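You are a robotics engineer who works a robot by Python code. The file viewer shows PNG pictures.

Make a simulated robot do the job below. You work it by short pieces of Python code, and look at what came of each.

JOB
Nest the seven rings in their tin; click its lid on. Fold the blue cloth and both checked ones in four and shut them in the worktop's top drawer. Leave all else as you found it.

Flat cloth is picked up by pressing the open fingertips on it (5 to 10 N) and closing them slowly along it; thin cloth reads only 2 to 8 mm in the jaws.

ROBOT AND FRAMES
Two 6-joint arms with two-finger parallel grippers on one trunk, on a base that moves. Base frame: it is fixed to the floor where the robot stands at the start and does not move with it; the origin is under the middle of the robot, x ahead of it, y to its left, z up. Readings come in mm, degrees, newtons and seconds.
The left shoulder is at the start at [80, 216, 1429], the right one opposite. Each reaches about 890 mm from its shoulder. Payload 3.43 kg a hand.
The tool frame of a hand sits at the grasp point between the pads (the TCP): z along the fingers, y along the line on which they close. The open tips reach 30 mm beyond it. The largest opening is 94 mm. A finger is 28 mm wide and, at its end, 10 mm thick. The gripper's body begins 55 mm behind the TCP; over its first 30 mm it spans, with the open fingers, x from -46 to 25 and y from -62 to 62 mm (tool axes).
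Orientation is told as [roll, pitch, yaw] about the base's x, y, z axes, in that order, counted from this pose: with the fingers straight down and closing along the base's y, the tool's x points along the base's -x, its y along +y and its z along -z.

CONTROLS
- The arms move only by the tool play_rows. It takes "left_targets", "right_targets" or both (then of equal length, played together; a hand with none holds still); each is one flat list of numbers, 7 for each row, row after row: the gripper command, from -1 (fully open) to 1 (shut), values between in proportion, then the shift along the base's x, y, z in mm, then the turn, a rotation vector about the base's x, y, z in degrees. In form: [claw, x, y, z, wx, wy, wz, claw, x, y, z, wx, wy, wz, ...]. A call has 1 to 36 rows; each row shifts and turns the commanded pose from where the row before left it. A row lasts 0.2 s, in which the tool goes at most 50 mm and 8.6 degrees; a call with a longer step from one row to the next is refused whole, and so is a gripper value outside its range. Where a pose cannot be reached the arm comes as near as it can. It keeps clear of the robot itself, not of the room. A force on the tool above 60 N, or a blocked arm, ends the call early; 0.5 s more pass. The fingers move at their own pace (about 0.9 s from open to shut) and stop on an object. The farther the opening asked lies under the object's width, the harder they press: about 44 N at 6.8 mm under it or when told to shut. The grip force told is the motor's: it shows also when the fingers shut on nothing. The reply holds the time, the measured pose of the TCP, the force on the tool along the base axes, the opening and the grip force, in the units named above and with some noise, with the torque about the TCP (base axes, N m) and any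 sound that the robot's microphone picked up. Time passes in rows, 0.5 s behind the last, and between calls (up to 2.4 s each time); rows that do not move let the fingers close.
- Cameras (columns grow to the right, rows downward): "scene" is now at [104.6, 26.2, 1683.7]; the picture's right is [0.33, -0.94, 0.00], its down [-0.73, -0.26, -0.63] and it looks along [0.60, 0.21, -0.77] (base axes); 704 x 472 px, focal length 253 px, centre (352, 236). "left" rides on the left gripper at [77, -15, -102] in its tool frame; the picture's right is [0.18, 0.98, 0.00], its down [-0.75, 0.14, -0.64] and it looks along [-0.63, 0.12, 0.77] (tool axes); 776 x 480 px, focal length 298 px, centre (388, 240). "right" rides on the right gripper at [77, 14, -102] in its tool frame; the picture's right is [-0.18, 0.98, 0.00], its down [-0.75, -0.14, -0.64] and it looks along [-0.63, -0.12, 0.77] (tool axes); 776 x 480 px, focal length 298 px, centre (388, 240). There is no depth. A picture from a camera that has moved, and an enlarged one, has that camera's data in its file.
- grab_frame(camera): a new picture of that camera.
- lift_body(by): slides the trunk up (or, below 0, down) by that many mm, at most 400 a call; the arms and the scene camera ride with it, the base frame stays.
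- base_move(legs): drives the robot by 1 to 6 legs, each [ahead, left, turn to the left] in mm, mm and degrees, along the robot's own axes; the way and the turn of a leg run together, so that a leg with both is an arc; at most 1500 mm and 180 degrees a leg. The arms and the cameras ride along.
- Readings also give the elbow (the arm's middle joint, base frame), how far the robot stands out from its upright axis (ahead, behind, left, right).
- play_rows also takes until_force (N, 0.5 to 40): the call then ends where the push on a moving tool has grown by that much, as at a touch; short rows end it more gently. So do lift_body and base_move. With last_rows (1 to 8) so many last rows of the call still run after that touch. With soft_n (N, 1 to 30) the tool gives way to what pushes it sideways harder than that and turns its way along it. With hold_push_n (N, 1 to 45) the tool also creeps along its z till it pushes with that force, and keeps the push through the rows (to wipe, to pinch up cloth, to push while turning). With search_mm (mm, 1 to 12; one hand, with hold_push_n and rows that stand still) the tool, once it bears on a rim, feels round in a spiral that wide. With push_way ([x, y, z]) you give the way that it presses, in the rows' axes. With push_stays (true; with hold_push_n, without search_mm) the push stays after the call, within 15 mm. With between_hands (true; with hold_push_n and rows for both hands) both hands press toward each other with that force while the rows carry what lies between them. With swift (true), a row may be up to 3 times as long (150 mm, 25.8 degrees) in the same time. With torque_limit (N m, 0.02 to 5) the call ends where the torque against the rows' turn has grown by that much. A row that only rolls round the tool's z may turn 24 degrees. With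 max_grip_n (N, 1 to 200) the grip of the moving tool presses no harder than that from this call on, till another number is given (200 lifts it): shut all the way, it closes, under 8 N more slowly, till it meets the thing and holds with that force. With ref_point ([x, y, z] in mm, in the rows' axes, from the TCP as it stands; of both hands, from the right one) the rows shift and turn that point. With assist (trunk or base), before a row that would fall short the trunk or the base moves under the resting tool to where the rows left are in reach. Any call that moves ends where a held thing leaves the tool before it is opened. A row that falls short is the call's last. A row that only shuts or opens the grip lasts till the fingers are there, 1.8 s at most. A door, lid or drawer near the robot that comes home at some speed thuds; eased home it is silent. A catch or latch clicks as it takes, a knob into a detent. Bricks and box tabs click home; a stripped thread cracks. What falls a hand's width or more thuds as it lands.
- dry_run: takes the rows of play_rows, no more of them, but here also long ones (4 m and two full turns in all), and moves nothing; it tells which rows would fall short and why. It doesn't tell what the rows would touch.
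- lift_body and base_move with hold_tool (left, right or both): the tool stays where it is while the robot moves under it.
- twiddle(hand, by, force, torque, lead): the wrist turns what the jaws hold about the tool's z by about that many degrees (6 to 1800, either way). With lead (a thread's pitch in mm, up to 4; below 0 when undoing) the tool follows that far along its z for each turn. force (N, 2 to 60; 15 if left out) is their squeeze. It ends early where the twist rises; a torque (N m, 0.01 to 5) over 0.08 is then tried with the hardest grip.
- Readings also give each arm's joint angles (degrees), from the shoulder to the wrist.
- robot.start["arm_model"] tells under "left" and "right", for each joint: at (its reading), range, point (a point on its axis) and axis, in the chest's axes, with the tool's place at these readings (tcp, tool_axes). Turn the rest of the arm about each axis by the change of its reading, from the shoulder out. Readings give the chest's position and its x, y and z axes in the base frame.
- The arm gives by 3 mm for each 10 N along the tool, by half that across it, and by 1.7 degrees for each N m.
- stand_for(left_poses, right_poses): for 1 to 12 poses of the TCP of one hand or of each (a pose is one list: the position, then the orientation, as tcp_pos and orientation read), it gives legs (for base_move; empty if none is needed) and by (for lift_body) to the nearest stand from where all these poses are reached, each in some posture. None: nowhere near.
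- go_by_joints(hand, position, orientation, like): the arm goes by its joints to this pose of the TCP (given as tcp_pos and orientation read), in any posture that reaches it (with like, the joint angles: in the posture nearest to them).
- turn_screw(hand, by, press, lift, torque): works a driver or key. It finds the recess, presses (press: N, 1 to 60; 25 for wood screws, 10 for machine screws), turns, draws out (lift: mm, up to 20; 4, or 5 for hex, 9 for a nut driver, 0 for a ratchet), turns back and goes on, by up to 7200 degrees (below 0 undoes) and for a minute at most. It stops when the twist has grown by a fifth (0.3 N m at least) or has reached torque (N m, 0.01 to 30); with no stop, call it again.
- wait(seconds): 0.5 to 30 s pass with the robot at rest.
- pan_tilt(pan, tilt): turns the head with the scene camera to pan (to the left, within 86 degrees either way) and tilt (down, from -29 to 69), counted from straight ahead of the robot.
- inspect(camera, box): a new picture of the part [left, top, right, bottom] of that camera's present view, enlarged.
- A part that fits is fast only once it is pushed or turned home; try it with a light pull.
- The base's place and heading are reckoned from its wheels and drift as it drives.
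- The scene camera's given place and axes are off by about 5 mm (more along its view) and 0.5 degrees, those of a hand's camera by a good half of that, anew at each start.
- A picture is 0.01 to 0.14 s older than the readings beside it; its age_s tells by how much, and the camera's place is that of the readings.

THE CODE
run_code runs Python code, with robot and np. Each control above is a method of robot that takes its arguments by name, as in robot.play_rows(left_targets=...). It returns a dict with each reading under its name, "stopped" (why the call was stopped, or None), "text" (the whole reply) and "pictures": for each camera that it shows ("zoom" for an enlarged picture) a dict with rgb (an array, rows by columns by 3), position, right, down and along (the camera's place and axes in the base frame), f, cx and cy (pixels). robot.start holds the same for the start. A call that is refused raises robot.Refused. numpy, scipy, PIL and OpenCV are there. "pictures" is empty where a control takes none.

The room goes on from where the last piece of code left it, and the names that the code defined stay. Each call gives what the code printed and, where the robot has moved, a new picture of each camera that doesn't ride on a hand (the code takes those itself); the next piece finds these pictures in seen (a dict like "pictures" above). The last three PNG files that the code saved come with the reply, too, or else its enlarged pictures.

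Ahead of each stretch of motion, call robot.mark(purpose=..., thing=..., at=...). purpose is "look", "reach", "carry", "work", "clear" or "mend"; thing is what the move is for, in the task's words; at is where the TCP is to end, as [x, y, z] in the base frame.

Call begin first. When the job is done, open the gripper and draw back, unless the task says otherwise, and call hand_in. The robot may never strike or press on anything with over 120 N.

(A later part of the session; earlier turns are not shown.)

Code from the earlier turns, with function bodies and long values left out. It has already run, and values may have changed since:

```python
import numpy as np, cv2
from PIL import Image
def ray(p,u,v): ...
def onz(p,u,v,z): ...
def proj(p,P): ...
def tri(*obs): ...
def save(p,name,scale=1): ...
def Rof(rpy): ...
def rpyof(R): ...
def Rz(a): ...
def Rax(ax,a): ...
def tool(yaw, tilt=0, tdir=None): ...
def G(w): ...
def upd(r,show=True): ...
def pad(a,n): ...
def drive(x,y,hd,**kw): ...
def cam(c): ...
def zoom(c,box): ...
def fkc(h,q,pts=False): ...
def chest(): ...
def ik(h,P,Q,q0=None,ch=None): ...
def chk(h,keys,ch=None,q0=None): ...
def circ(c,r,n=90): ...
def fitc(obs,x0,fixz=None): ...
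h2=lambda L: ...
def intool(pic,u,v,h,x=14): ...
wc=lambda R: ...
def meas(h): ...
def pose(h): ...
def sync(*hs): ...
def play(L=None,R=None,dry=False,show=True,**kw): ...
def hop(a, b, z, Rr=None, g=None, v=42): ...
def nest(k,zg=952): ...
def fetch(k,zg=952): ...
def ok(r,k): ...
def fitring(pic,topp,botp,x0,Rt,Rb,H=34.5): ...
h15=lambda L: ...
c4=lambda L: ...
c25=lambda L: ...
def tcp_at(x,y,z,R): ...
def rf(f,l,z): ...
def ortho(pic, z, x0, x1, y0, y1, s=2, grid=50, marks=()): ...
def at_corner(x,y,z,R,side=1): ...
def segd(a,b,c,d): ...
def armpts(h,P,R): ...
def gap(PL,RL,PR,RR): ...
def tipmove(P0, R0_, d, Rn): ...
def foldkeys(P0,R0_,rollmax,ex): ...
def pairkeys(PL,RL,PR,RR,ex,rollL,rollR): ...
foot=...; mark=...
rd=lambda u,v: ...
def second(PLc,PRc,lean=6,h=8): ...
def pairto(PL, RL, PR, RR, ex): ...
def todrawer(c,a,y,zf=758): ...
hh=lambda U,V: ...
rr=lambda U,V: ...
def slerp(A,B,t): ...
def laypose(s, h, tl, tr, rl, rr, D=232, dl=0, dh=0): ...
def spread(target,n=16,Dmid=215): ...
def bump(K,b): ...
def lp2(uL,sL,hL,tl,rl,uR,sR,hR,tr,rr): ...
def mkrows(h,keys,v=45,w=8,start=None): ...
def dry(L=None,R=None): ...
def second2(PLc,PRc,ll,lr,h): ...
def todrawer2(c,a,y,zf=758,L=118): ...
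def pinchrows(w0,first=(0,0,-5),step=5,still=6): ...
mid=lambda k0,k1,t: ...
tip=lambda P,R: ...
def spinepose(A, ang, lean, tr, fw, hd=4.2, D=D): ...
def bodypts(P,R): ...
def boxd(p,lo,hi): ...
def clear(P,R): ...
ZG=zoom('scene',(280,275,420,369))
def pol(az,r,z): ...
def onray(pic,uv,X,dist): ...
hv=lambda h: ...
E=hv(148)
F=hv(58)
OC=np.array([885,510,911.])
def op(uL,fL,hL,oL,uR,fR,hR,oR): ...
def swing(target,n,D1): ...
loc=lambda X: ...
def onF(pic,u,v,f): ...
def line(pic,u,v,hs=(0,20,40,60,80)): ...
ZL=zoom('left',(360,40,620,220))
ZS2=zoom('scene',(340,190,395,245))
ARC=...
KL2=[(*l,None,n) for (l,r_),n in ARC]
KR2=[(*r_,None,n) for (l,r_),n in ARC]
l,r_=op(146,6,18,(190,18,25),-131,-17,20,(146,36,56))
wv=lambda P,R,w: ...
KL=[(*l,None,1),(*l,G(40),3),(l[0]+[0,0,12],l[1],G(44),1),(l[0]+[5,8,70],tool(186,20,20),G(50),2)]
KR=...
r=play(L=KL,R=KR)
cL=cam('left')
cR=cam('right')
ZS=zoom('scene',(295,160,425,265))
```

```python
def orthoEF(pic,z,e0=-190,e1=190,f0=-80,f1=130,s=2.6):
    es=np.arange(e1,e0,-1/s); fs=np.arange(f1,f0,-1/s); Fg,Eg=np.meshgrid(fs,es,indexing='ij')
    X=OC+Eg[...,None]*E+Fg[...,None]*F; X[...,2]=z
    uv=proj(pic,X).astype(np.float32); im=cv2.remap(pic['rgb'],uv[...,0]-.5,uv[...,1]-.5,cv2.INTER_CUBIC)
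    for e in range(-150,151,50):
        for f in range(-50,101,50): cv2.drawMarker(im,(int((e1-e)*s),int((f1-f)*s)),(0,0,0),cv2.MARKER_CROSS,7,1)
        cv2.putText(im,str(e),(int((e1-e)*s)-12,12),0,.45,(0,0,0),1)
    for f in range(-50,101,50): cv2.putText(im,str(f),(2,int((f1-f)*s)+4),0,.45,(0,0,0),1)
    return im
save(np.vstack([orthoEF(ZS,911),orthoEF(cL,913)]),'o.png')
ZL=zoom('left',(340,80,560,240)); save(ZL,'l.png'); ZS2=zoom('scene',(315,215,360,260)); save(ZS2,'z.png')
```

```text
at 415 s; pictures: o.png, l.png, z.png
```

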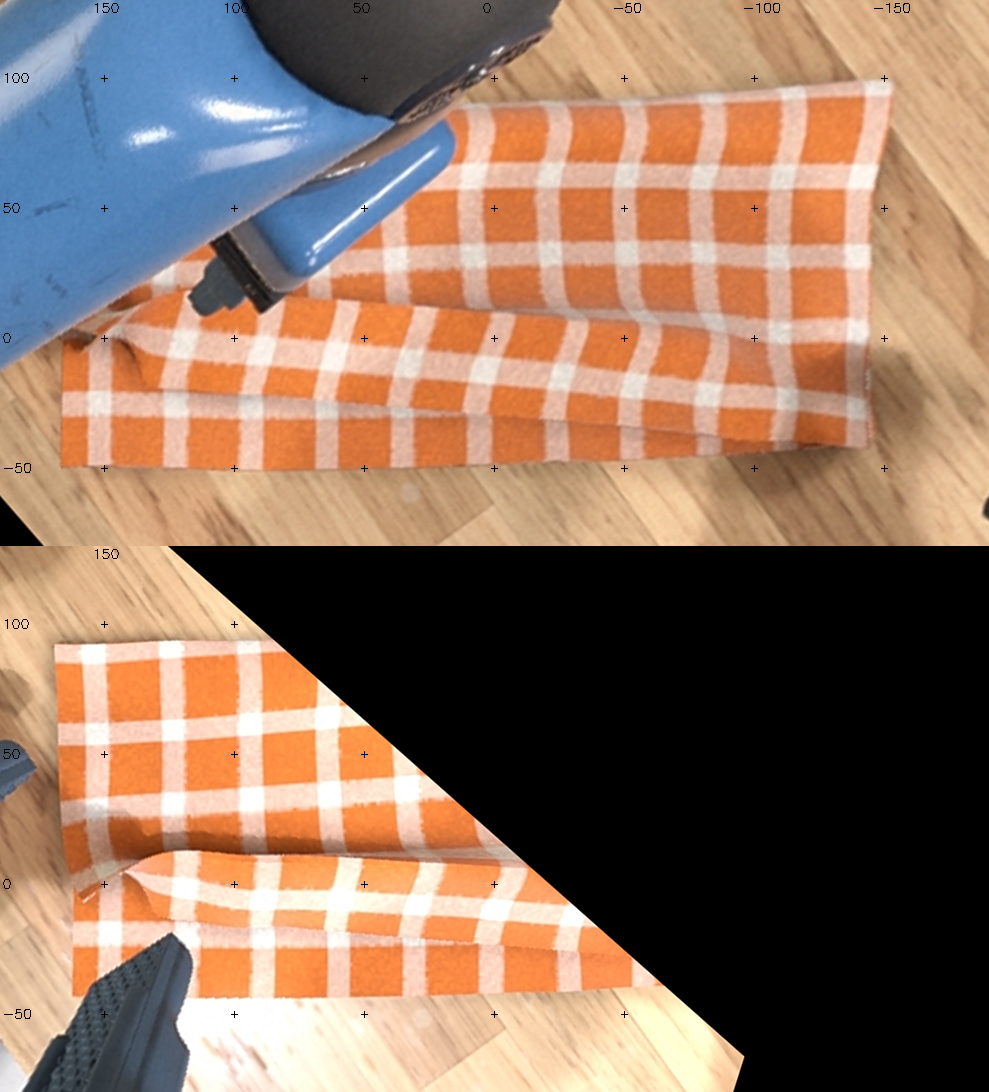

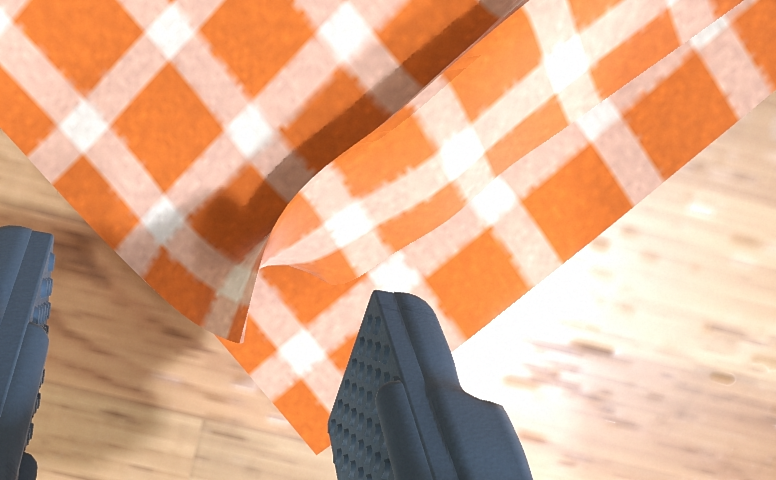

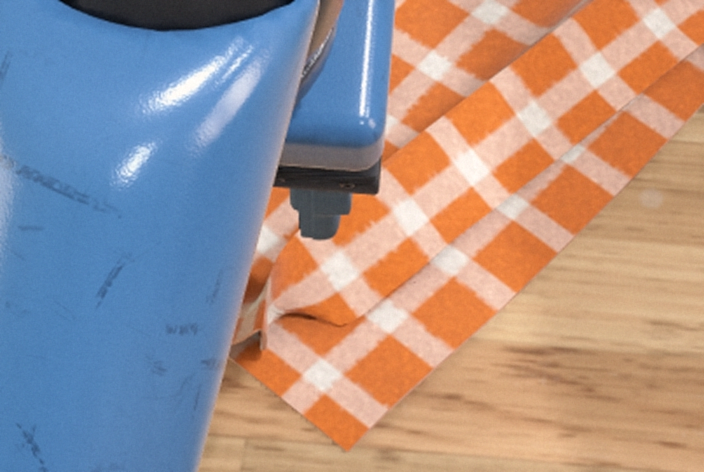

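```python
Rb=tool(194,35,2)
KL=[((690,595,1010),tool(192,28,10),G(20),2),((632,585,965),tool(194,33,4),1,2),((618,575,850),Rb,1,3)]
for k in KL: print(clear(np.array(k[0],float),k[1]))
Rr=tool(58,12,40)
Pr=OC+E*6+F*(-30)+[0,0,100]
KR=[(Pr+[25,-40,15],tool(95,20,45),G(50),6),(Pr,Rr,G(50),5)]
chk('left',KL); chk('right',KR); print(gap(np.array(KL[-1][0],float),Rb,Pr,Rr),gap(np.array(KL[0][0],float),KL[0][1],KR[0][0],KR[0][1]))
r=play(L=KL,R=KR,dry=True)
if 'every row' in r['text']:
    robot.mark(purpose='reach',thing='blue cloth (turned-up corner)',at=[625,570,805])
    r=play(L=KL,R=KR)
    cL=cam('left'); save(cL,'l.png'); cR=cam('right'); save(cR,'r.png'); save(ZG,'zg.png',1.5)
```

```text
{'top': 66, 'front': 222, 'left': 174, 'right': 292, 'floor': 219}
{'top': 40, 'front': 142, 'left': 146, 'right': 259, 'floor': 173}
{'top': 44, 'front': 57, 'left': 80, 'right': 202, 'floor': 58}
l [690, 595, 1010] q [-19, 4, 0, 128, -11, -106, -160] err 0.0 margin 9
l [632, 585, 965] q [-23, -12, 0, 134, -12, -90, -152] err 0.0 margin 13
l [618, 575, 850] q [-26, -20, 0, 117, -14, -66, -143] err 0.0 margin 29
r [889, 448, 1026] q [-14, 38, 0, 81, 9, -100, -73] err 0.0 margin 15
r [864, 488, 1011] q [-20, 40, 0, 76, 3, -104, -32] err 0.0 margin 11
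(260, np.float64(0.0), 29, np.float64(0.0), 11) (245, np.float64(0.0), 9, np.float64(0.0), 15)
11 rows: every row is in reach
t=417.4 stop=None
 l p=[618.1, 577.1, 851.2] o=[8.3, 34.4, -163.6] F=[-0.3, 1.3, 3.1] w=0.0 g=34.3 q=[-25, -20, 0, 118, -14, -66, -144]
 r p=[862.5, 485.6, 1010.8] o=[-3.6, -11.0, 58.1] F=[0.8, 1.9, 1.0] w=49.8 g=0.1 q=[-20, 40, 0, 76, 3, -104, -32]
  left joints allow a turn about the tool's z of: [20.0, -310.0] | right joints allow a turn about the tool's z of: [200.0, -140.0]
at 417 s; pictures: scene, l.png, r.png, zg.png
```

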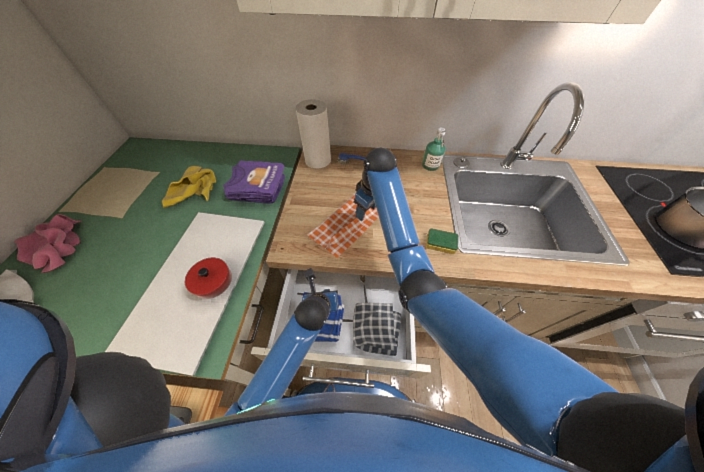

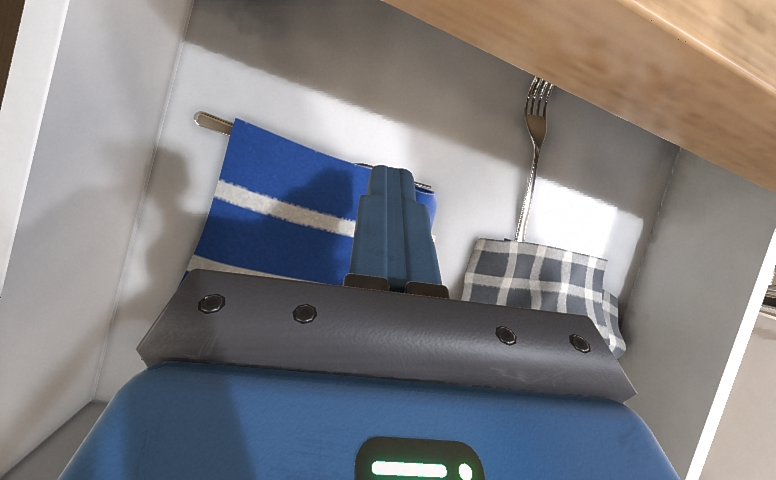

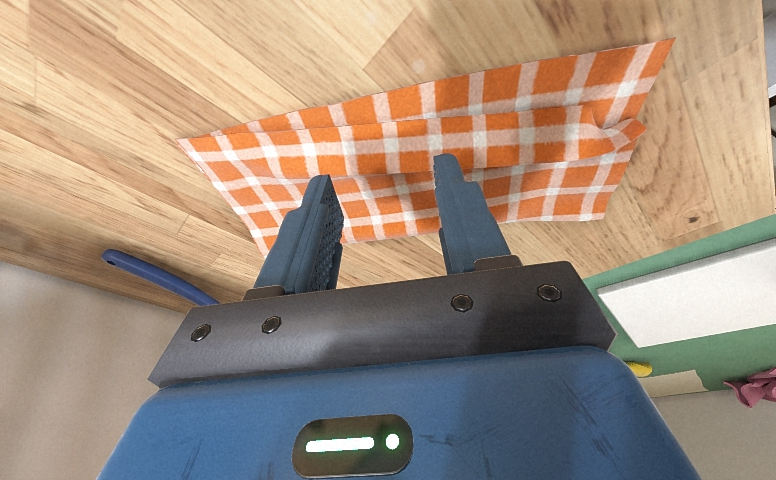

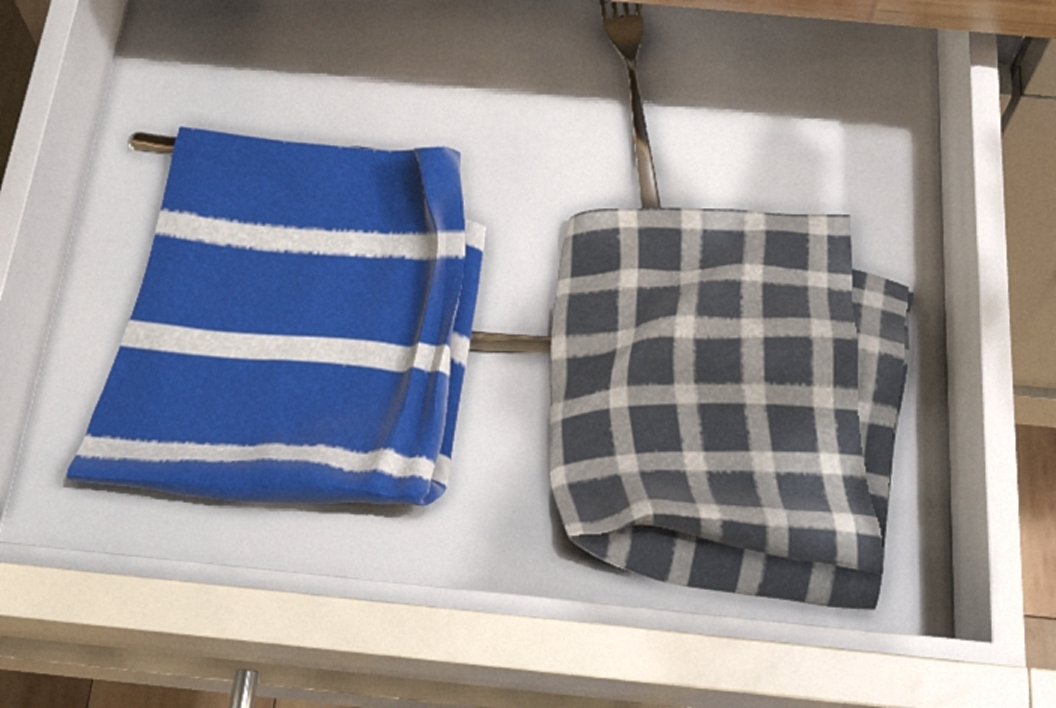

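```python
ZB=zoom('scene',(318,283,360,335)); save(ZB,'z.png'); ZL=zoom('left',(345,140,475,250)); save(ZL,'l.png')
```

```text
at 417 s; pictures: z.png, l.png
```

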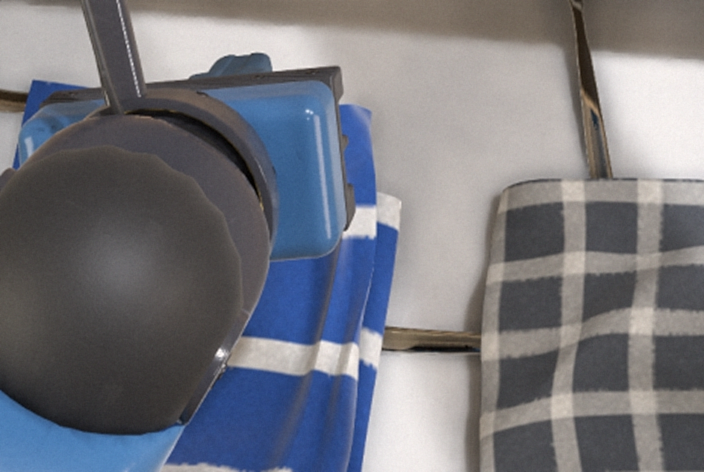

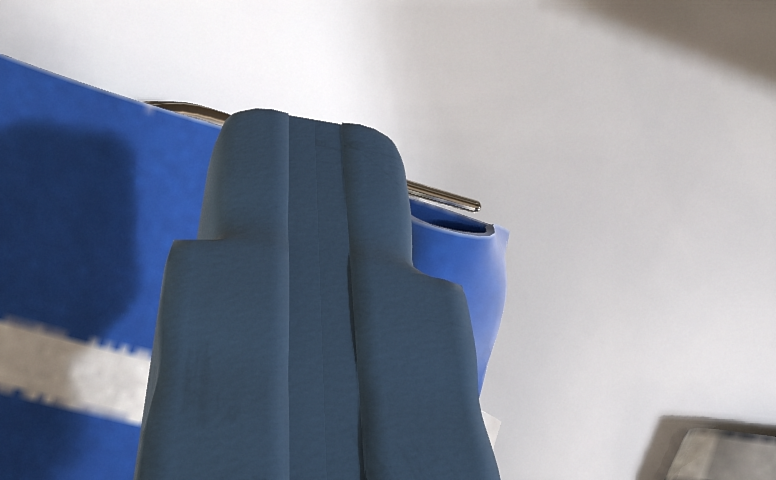

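```python
X,e=tri((ZL,496,231),(ZB,371,109)); print('fold end',X,e)
print('lower corner',tri((ZL,502,420),(ZB,401,199)))
print('flap tip',onz(ZG,415/1.5,149/1.5,X[2]+2),'flap base',onz(ZG,437/1.5,230/1.5,X[2]-5))
print('far left',tri((cL,235,119),(ZG,180/1.5,127/1.5)))
p,R=meas('left'); print([np.round(p+R@np.array([x,0,30])) for x in(-13,13)])
```

```text
fold end [653.3019741  536.31386678 771.19048743] [array([-7.1,  6.3]), array([ 2.1, -3.4])]
lower corner (array([624.50493001, 519.27904143, 759.69473228]), [array([-9.5,  6.5]), array([ 3.4, -4.2])])
flap tip [648.44014584 557.60143357 773.19048743] flap base [614.71728622 541.08152334 766.19048743]
far left (array([652.23127373, 677.42238759, 747.85669558]), [array([4. , 2.7]), array([-3.6, -1.7])])
[array([625., 575., 819.]), array([646., 581., 834.])]
at 417 s; pictures: none, as the robot has not moved
```

```python
Rb=tool(186,38,2)
Pa=at_corner(642,571,769,Rb,side=-1); Pb=at_corner(641,520,767,Rb,side=-1)
print(clear(Pa,Rb),clear(Pb,Rb))
KL=[(Pa+[-3,2,14],Rb,1,2),(Pa,Rb,1,1),(Pb,Rb,1,5),(Pb+[-22,0,40],Rb,1,2)]
chk('left',KL)
r=play(L=KL,dry=True)
if 'every row' in r['text'] and clear(Pa,Rb)['top']>=10:
    robot.mark(purpose='work',thing='blue cloth (smooth its corner)',at=Pb.tolist())
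    r=play(L=KL)
    cL=cam('left'); save(cL,'l.png'); save(zoom('left',(250,100,480,280)),'l2.png')
```

```text
{'top': 24, 'front': 64, 'left': 72, 'right': 199, 'floor': 10} {'top': 26, 'front': 59, 'left': 122, 'right': 148, 'floor': 8}
l [631, 574, 815] q [-26, -18, 0, 109, -17, -56, -148] err 0.0 margin 24
l [634, 572, 801] q [-26, -18, 0, 106, -17, -54, -147] err 0.0 margin 25
l [633, 521, 799] q [-37, -14, 0, 103, -24, -58, -135] err 0.0 margin 37
l [611, 521, 839] q [-39, -18, 0, 113, -24, -65, -136] err 0.0 margin 34
10 rows: every row is in reach
t=419.9 stop=None
 l p=[610.9, 522.6, 839.1] o=[3.5, 38.1, -172.7] F=[-1.5, -1.1, -0.1] w=0.0 g=34.3 q=[-39, -18, 0, 113, -24, -64, -136]
 r p=[862.9, 485.1, 1010.7] o=[-3.6, -11.1, 58.4] F=[0.2, 1.4, 1.5] w=49.8 g=0.1 q=[-20, 40, 0, 76, 3, -104, -32]
  left joints allow a turn about the tool's z of: [30.0, -300.0]
at 420 s; pictures: scene, l.png, l2.png
```

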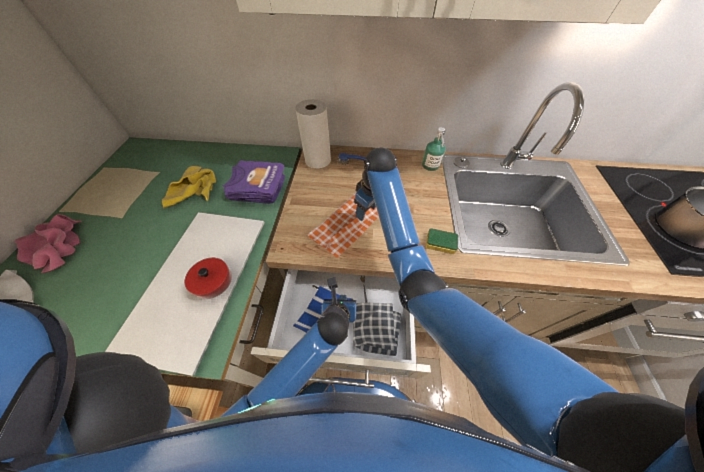

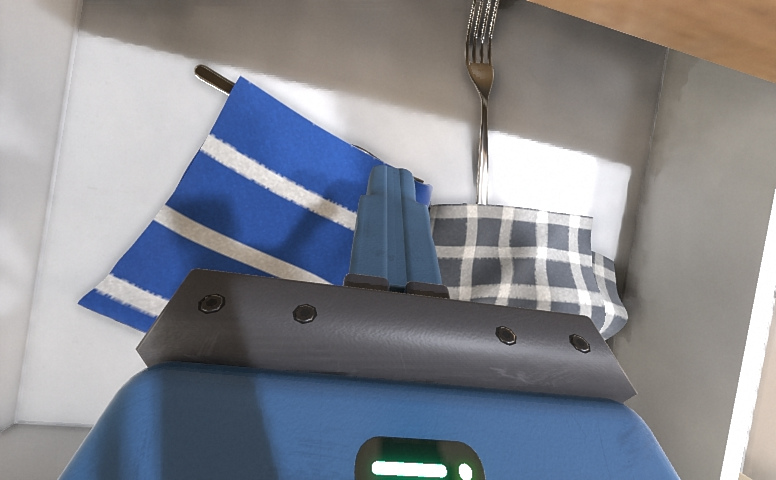

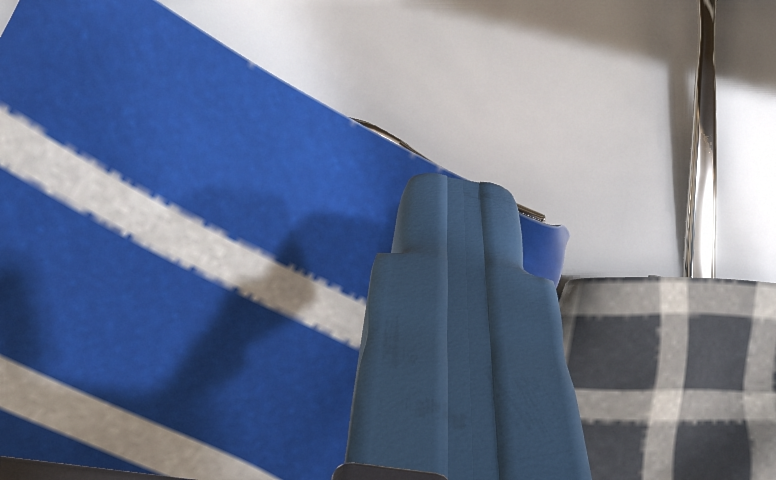

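```python
print('handle end now',onz(cL,196,68,762),' tine',onz(cL,426,182,770))
print('far left corner',onz(cL,241,76,764),'near left',onz(cL,78,302,762))
ZS=zoom('scene',(280,275,420,369)); save(ortho(ZS,764,460,700,290,710,2.4),'o.png'); save(ortho(cL,764,460,700,290,710,2.4),'o2.png')
```

```text
handle end now [681.61689004 651.07135791 762.        ]  tine [650.37204783 495.02159112 770.        ]
far left corner [684.29213454 624.46914855 764.        ] near left [526.76319552 684.38765387 762.        ]
at 420 s; pictures: o.png, o2.png
```

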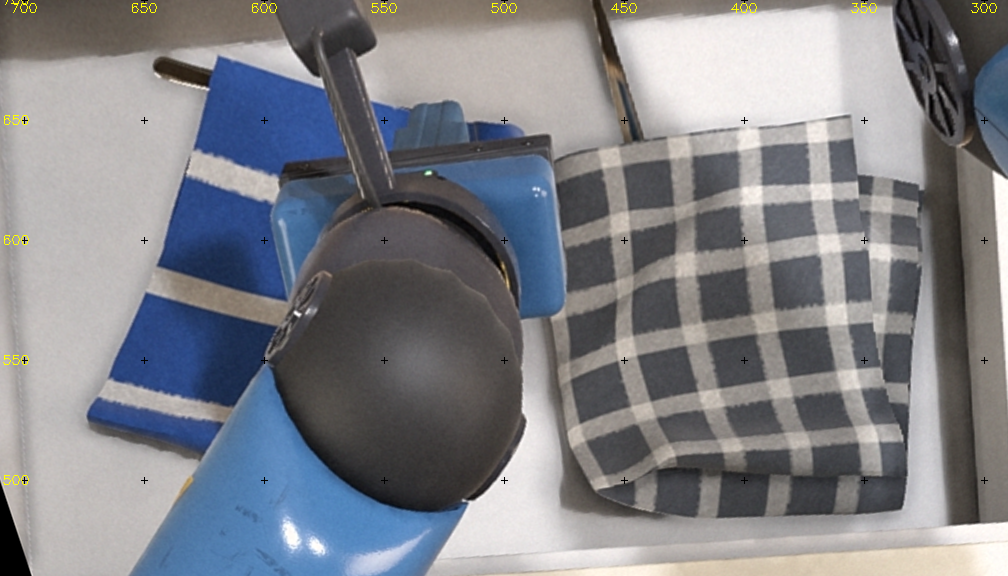

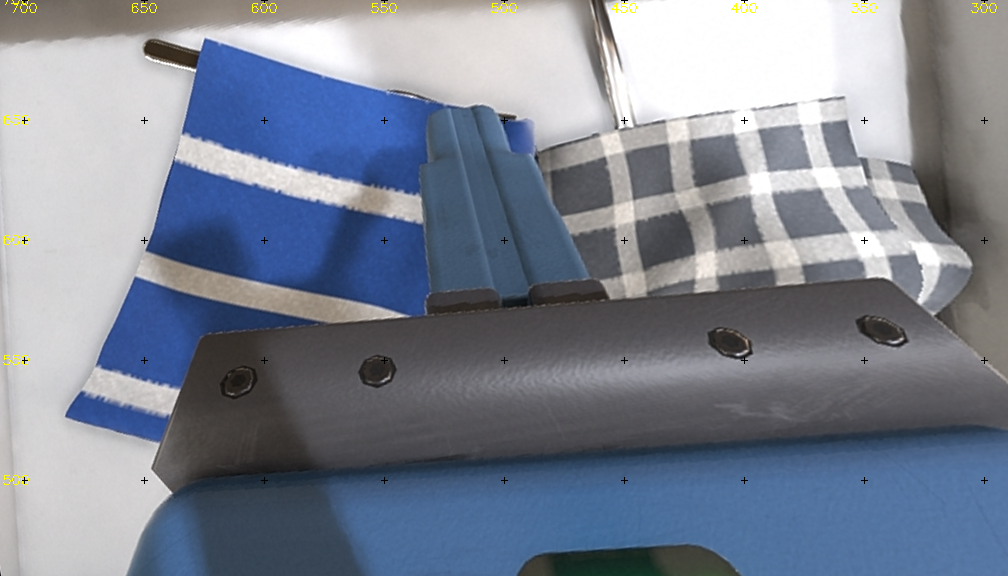

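```python
for ln in (45,48,52):
  for td in (15,22):
    Rb=tool(180+td,ln,td)
    Pa=at_corner(670,603,763,Rb,side=-1); Pb=at_corner(642,649,763,Rb,side=-1)
    print(ln,td,clear(Pa,Rb),clear(Pb,Rb))
print(onz(cL,480,0,765), onz(ZS,*proj(ZS,np.array([690,600,911.])),911))
for uv in((385,0),(560,88),(776,192)): print('edge low',onz(cL,*uv,870),'top',onz(cL,*uv,911))
```

```text
45 15 {'top': 13, 'front': 58, 'left': 53, 'right': 209, 'floor': 4} {'top': 28, 'front': 42, 'left': 12, 'right': 257, 'floor': 4}
45 22 {'top': 13, 'front': 62, 'left': 58, 'right': 198, 'floor': 4} {'top': 24, 'front': 45, 'left': 16, 'right': 246, 'floor': 4}
48 15 {'top': 15, 'front': 46, 'left': 53, 'right': 209, 'floor': 4} {'top': 35, 'front': 30, 'left': 13, 'right': 257, 'floor': 4}
48 22 {'top': 13, 'front': 51, 'left': 59, 'right': 197, 'floor': 4} {'top': 31, 'front': 33, 'left': 16, 'right': 245, 'floor': 4}
52 15 {'top': 22, 'front': 32, 'left': 53, 'right': 208, 'floor': 4} {'top': 45, 'front': 14, 'left': 10, 'right': 256, 'floor': 4}
52 22 {'top': 19, 'front': 38, 'left': 60, 'right': 195, 'floor': 4} {'top': 41, 'front': 17, 'left': 15, 'right': 243, 'floor': 4}
[782.83587803 486.76903689 765.        ] [690.01556544 600.02527727 911.        ]
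edge low [680.62508041 546.74718233 870.        ] top [649.80077092 545.62363704 911.        ]
edge low [673.36429916 480.78139243 870.        ] top [645.62168771 507.65574968 911.        ]
edge low [663.46688777 375.11922879 870.        ] top [639.92504099 446.83984597 911.        ]
at 420 s; pictures: none, as the robot has not moved
```

```python
Rb=tool(200,47,20); Pa=at_corner(670,603,771,Rb,side=-1)
KL=[(Pa+[-18,-15,22],Rb,1,3),(Pa,Rb,1,2)]
print(clear(KL[0][0],Rb),clear(Pa,Rb)); chk('left',KL)
robot.mark(purpose='mend',thing='fork and blue cloth (draw them back)',at=(Pa+[-28,46,-7]).tolist())
r=play(L=KL)
cL=cam('left'); p,R=meas('left'); Image.fromarray(mark(cL,[np.r_[(p+R@np.array([-13,s,30]))[:2],762] for s in(-10,10)]+[np.array([680,651,762.]),np.array([650,497,768.])])).save('l.png')
```

```text
{'top': 42, 'front': 62, 'left': 81, 'right': 188, 'floor': 34} {'top': 21, 'front': 58, 'left': 59, 'right': 201, 'floor': 12}
l [640, 584, 823] q [-34, -17, 0, 105, -40, -60, -119] err 0.0 margin 42
l [658, 599, 801] q [-29, -15, 0, 100, -39, -55, -121] err 0.0 margin 47
t=421.5 stop=None
 l p=[658.1, 600.0, 801.4] o=[0.0, 47.4, -160.3] F=[-2.6, 1.1, 2.0] w=0.0 g=33.6 q=[-29, -15, 0, 100, -39, -54, -121]
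 r p=[862.6, 485.2, 1010.9] o=[-3.6, -11.1, 58.4] F=[0.1, 1.8, 1.6] w=49.8 g=0.0 q=[-20, 40, 0, 76, 3, -104, -32]
  left joints allow a turn about the tool's z of: [50.0, -290.0]
at 421 s; pictures: scene, l.png
```

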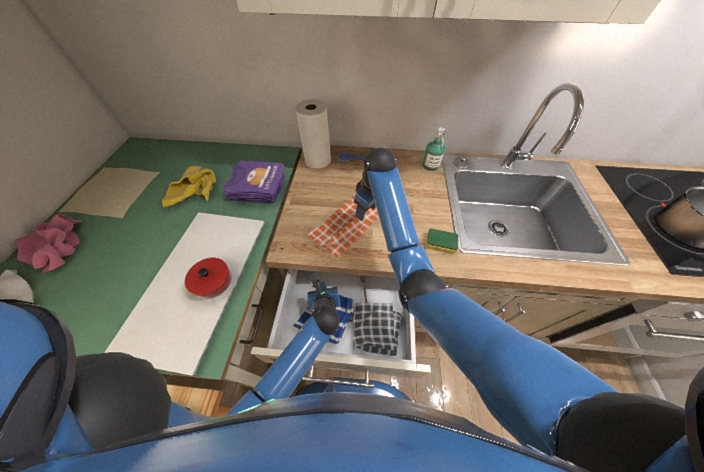

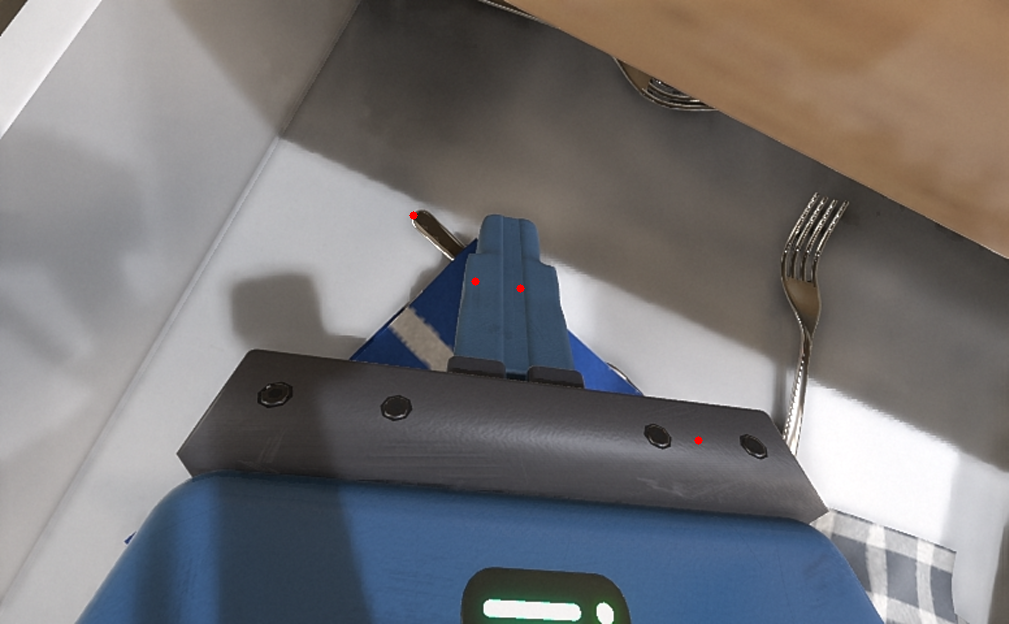

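```python
rows=np.array([[1,0,0,-4,0,0,0]]+[[1,0,0,0,0,0,0]]*3+[[1,-28/7,46/7,0,0,0,0]]*7,float)
r=play(L=rows,hold_push_n=4.5,push_way=[0,0,-1])
cL=cam('left'); save(cL,'l.png'); print('handle end',onz(cL,320,165,762))
```

```text
t=424.1 stop=None
 l p=[629.8, 647.0, 794.6] o=[0.0, 47.4, -160.3] F=[-0.4, -0.8, 1.7] w=0.0 g=34.0 q=[-21, -21, 0, 103, -36, -47, -128]
 r p=[862.5, 485.2, 1011.0] o=[-3.6, -11.1, 58.4] F=[0.0, 1.4, 1.6] w=49.8 g=0.1 q=[-20, 40, 0, 76, 3, -104, -32]
  left joints allow a turn about the tool's z of: [40.0, -300.0]
handle end [650.84543452 695.20404599 762.        ]
at 424 s; pictures: scene, l.png
```

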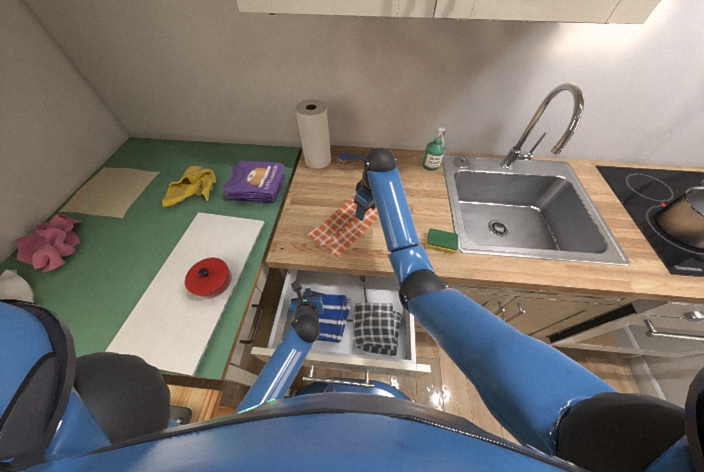

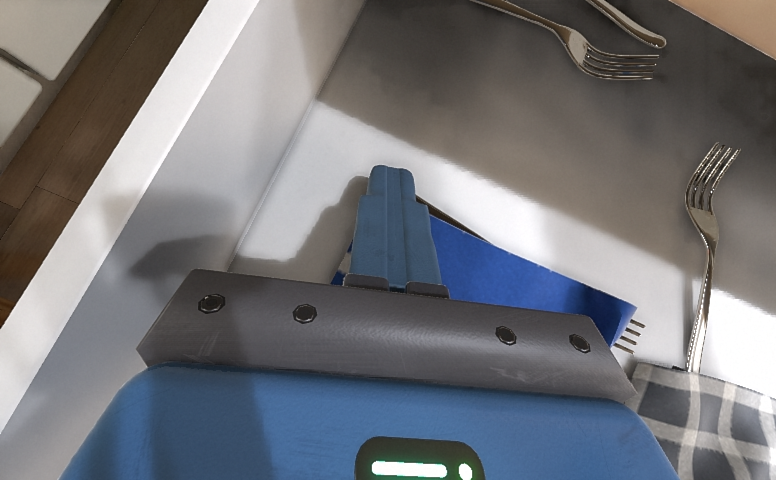

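```python
print('tines',onz(cL,645,325,768),onz(cL,636,352,768),'handle',onz(cL,420,199,762),onz(cL,490,243,763),'corner',onz(cL,636,306,770))
save(zoom('left',(330,150,680,390)),'l.png'); ZS=zoom('scene',(280,275,420,369)); save(ortho(ZS,764,460,700,290,710,2.4),'o.png')
```

```text
tines [656.46176696 492.20451869 768.        ] [640.1483132  492.23956574 768.        ] handle [660.82307252 638.42629778 762.        ] [657.29334877 591.97885854 763.        ] corner [663.07958633 503.13243311 770.        ]
at 424 s; pictures: l.png, o.png
```

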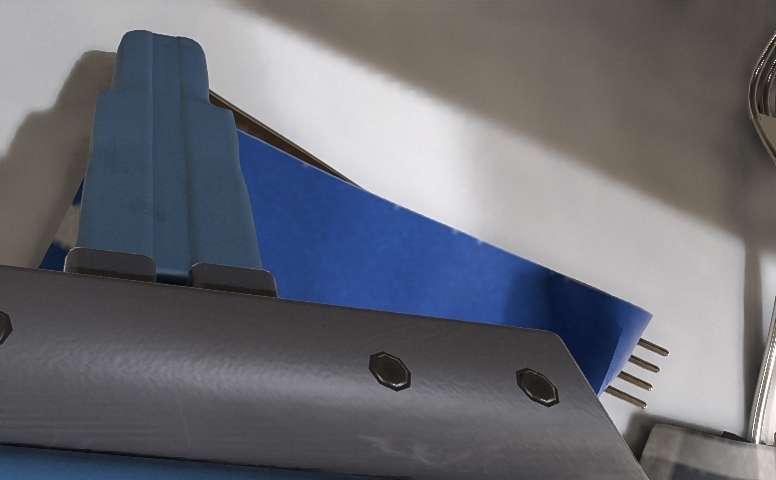

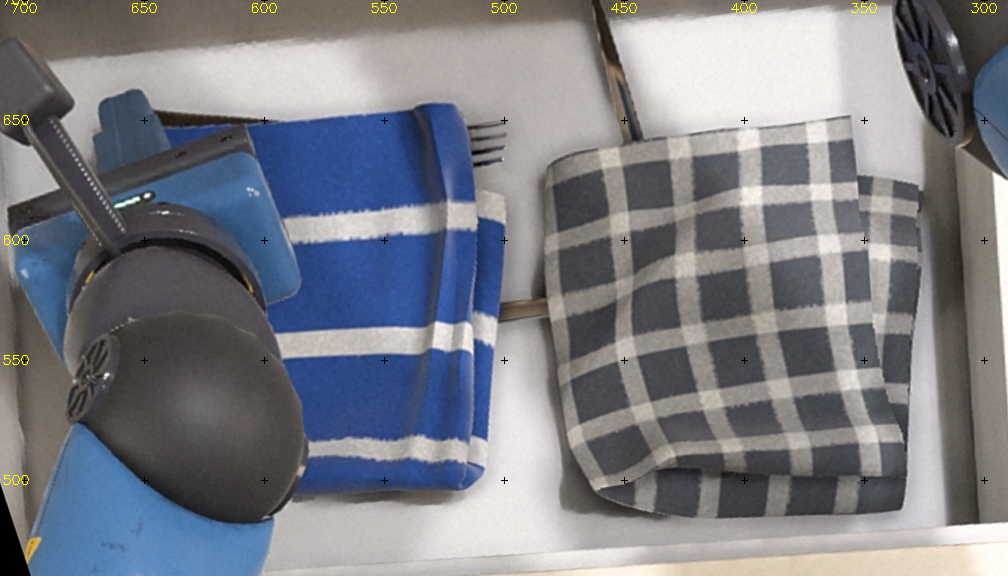

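```python
Rb=tool(200,47,33); cp=np.array([-13,9,30.])
Pa=np.array([660,622,768.])-Rb@cp; Pb=np.array([659,660,761.])-Rb@cp
print(clear(Pa,Rb),clear(Pb,Rb),[np.round(Pa+Rb@np.array([-13,s,30])) for s in(-10,10)])
PL,RL=pose('left')
KL=[(PL+[2,-3,12],RL,1,1),(Pa+[0,0,5],Rb,1,2),(Pa,Rb,1,1)]
if min(clear(Pb,Rb)['left'],clear(Pa,Rb)['top'])>=8:
    r=play(L=KL)
    cL=cam('left'); p,R=meas('left'); Image.fromarray(mark(cL,[np.r_[(p+R@cp)[:2],761]]+[np.array([660.8,638,762.]),np.array([657,592,762.])])).save('l.png')
```

```text
{'top': 12, 'front': 59, 'left': 54, 'right': 210, 'floor': 9} {'top': 5, 'front': 56, 'left': 16, 'right': 246, 'floor': 2} [array([652., 639., 771.]), array([660., 621., 768.])]
t=425.9 stop=None
 l p=[648.0, 620.0, 799.9] o=[-13.1, 45.5, -165.2] F=[-2.2, 0.8, 1.7] w=0.0 g=34.4 q=[-31, -13, 0, 98, -44, -64, -122]
 r p=[862.4, 485.3, 1011.0] o=[-3.6, -11.1, 58.4] F=[0.8, 1.6, 1.0] w=49.8 g=0.0 q=[-20, 40, 0, 76, 3, -104, -32]
  left joints allow a turn about the tool's z of: [50.0, -290.0]
at 426 s; pictures: scene, l.png
```

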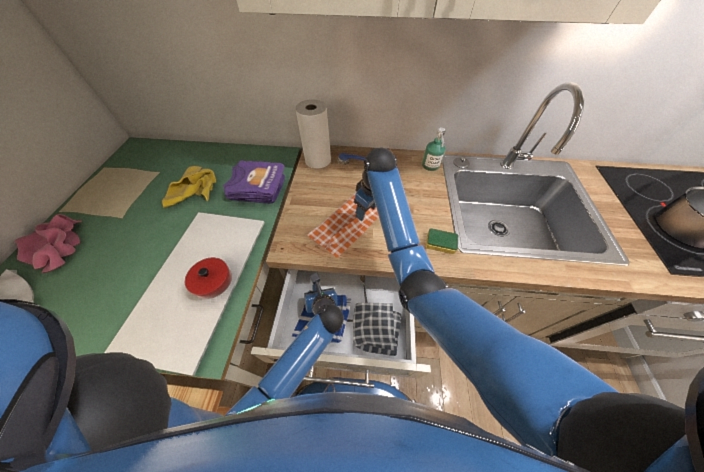

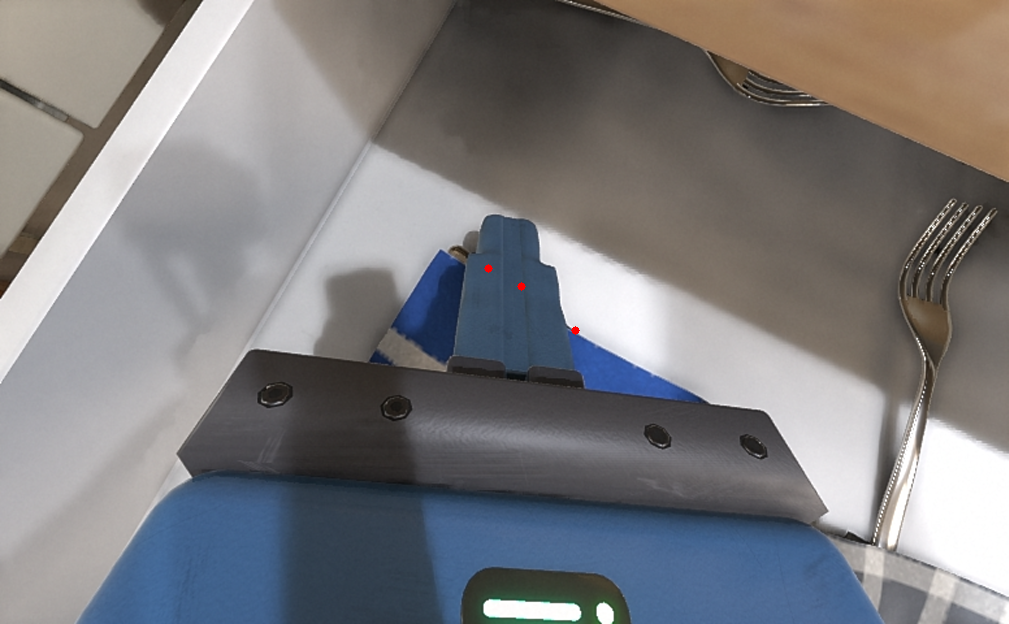

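```python
rows=np.array([[1,-2,0,-4,0,0,0]]+[[1,0,0,0,0,0,0]]*3+[[1,-1,6,0,0,0,0]]*6,float)
r=play(L=rows,hold_push_n=4.5,push_way=[0,0,-1])
cL=cam('left'); save(cL,'l.png'); ZS=zoom('scene',(280,275,420,369)); save(ortho(ZS,764,460,700,290,710,2.4),'o.png')
```

```text
t=428.3 stop=None
 l p=[640.1, 654.5, 793.3] o=[-13.0, 45.7, -165.2] F=[-1.5, -2.2, 3.2] w=0.0 g=34.0 q=[-24, -16, 0, 100, -43, -58, -126]
 r p=[862.4, 484.9, 1011.0] o=[-3.6, -11.1, 58.4] F=[1.0, 1.4, 0.9] w=49.8 g=0.1 q=[-20, 40, 0, 76, 3, -104, -32]
  left joints allow a turn about the tool's z of: [40.0, -290.0]
at 428 s; pictures: scene, l.png, o.png
```

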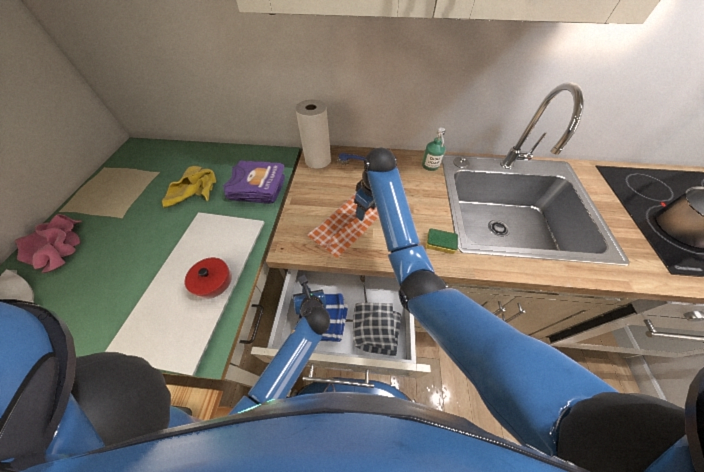

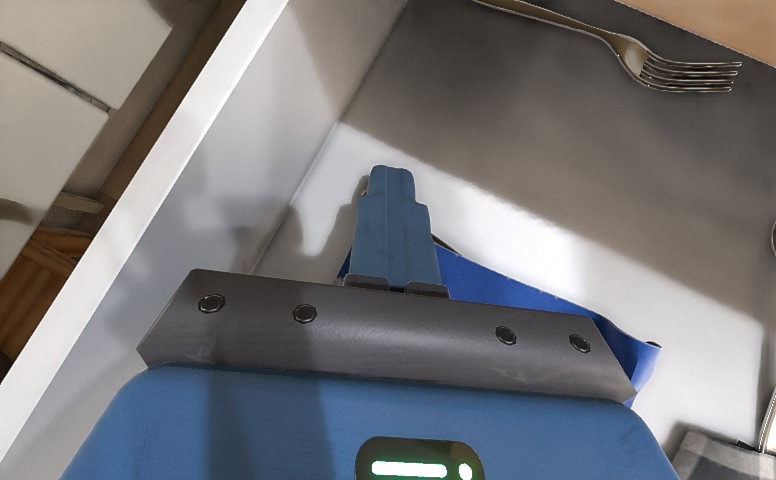

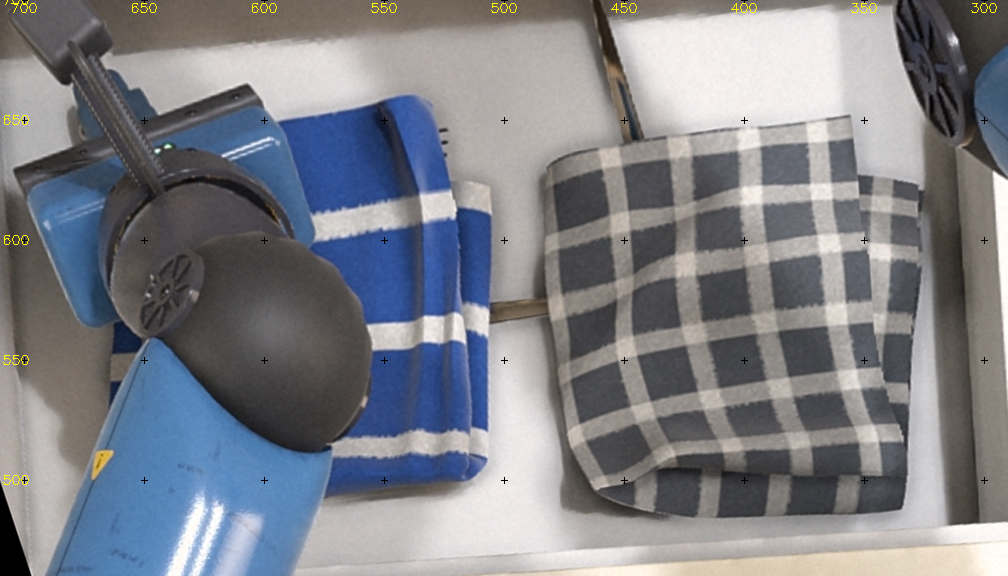

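```python
cR=cam('right'); save(orthoEF(cR,912.5),'o.png')
for nm,uv in dict(K3=(179,140),K2=(674,38),spL=(603,219),spM=(400,236),edgeM=(420,84),topM=(420,119)).items(): print(nm,loc(onz(cR,*uv,912)))
PLc=(OC+E*0+F*70)[:2]; PRc=(OC+E*0+F*(-24))[:2]
for ll in (6,10):
    P1,R1,P2,R2,a=second2(PLc,PRc,ll,3,7); print(a,gap(P1,R1,P2,R2)); chk('left',[(P1,R1)]); chk('right',[(P2,R2)])
```

```text
K3 [-146.  -37.    1.]
K2 [158. -46.   1.]
spL [172.  98.   1.]
spM [-8. 93.  1.]
edgeM [ 25. -46.   1.]
topM [ 23. -24.   1.]
-31.99999999999998 (98, np.float64(3.7), 10, np.float64(0.0), 18)
l [924, 572, 950] q [-11, 66, 0, 12, 5, -81, -117] err 3.7 margin 10
r [871, 488, 949] q [-20, 45, 0, 55, 2, -97, -33] err 0.0 margin 18
-31.99999999999998 (98, np.float64(8.5), 10, np.float64(0.0), 18)
l [925, 574, 950] q [-9, 66, 0, 12, 9, -81, -119] err 8.5 margin 10
r [871, 488, 949] q [-20, 45, 0, 55, 2, -97, -33] err 0.0 margin 18
at 428 s; pictures: o.png
```

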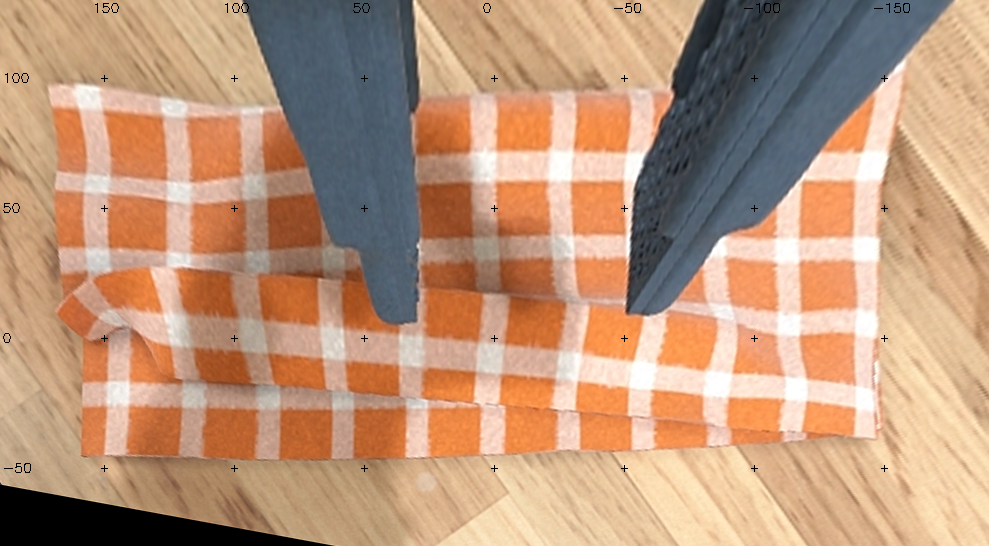

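```python
PLc=(OC+E*(-1)+F*73)[:2]; PRc=(OC+E*(-1)+F*(-27))[:2]
P1,R1,P2,R2,a=second2(PLc,PRc,-5,15,8); print(a,gap(P1,R1,P2,R2),P1,P2)
PL,RL=pose('left')
KL=[(PL+[-10,-6,16],RL,None,1),((600,625,880),tool(203,42,22),G(30),2),((640,625,985),tool(210,34,15),G(50),3),((790,610,1020),tool(225,18,20),G(50),4),(P1+[-15,5,45],slerp(R1,tool(225,18,20),.25),G(50),3),(P1,R1,G(50),2)]
PR,RR=pose('right')
KR=[(PR,RR,G(50),8),(P2+[0,0,40],R2,G(50),4),(P2,R2,G(50),3)]
for k in KL[:3]: print(clear(np.array(k[0],float),k[1]))
chk('left',KL); chk('right',KR)
r=play(L=KL,R=KR,dry=True)
```

```text
-31.99999999999998 (105, np.float64(0.0), 28, np.float64(0.0), 21) [923.14658917 569.1602239  950.5188656 ] [867.42563202 479.98805219 951.84242238]
{'top': 27, 'front': 56, 'left': 25, 'right': 240, 'floor': 19}
{'top': 40, 'front': 53, 'left': 65, 'right': 242, 'floor': 90}
{'top': 49, 'front': 164, 'left': 136, 'right': 294, 'floor': 193}
l [630, 648, 809] q [-26, -18, 0, 104, -42, -61, -126] err 0.0 margin 43
l [600, 625, 880] q [-28, -24, 0, 123, -30, -69, -131] err 0.0 margin 24
l [640, 625, 985] q [-18, -10, 0, 135, -15, -94, -142] err 0.0 margin 12
l [790, 610, 1020] q [-13, 24, 0, 104, -9, -112, -131] err 0.0 margin 3
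l [908, 574, 996] q [-14, 48, 0, 57, -6, -100, -117] err 0.0 margin 15
l [923, 569, 951] q [-14, 56, 0, 33, -5, -87, -113] err 0.0 margin 28
r [864, 488, 1011] q [-20, 40, 0, 75, 3, -104, -32] err 0.0 margin 11
r [867, 480, 992] q [-17, 38, 0, 74, 9, -100, -33] err 0.0 margin 15
r [867, 480, 952] q [-17, 37, 0, 70, 9, -94, -34] err 0.0 margin 21
15 rows: every row is in reach
at 428 s; pictures: scene
```

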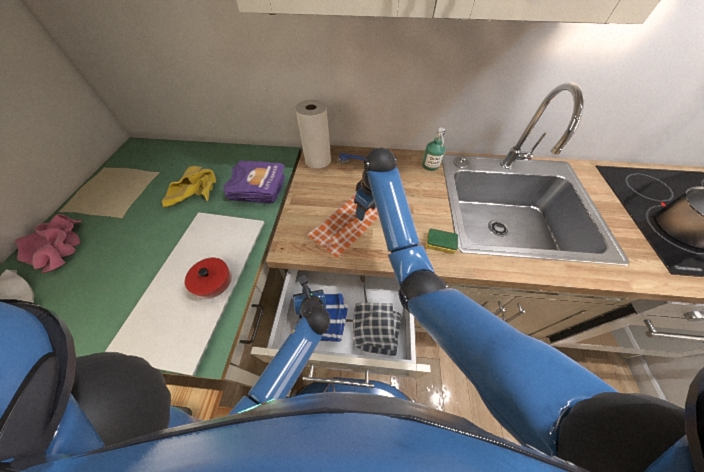

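```python
robot.mark(purpose='reach',thing='orange checked cloth (middle line)',at=P1.tolist())
r=play(L=KL,R=KR)
Image.fromarray(mark(cam('left'),foot('left',913))).save('l.png'); Image.fromarray(mark(cam('right'),foot('right',912))).save('r.png')
ZG=zoom('scene',(280,275,420,369)); save(ortho(ZG,764,460,700,290,710,2.4),'o.png')
```

```text
t=431.9 stop=None
 l p=[922.6, 570.2, 949.9] o=[-0.5, 4.8, -122.3] F=[0.4, 1.4, 1.0] w=49.6 g=0.1 q=[-14, 57, 0, 32, -5, -88, -113]
 r p=[866.5, 477.4, 951.8] o=[-0.2, -14.8, 58.1] F=[0.1, 0.1, 0.2] w=49.8 g=0.0 q=[-17, 36, 0, 71, 8, -94, -34]
  left joints allow a turn about the tool's z of: [60.0, -280.0] | right joints allow a turn about the tool's z of: [140.0, -130.0]
at 432 s; pictures: scene, l.png, r.png, o.png
```

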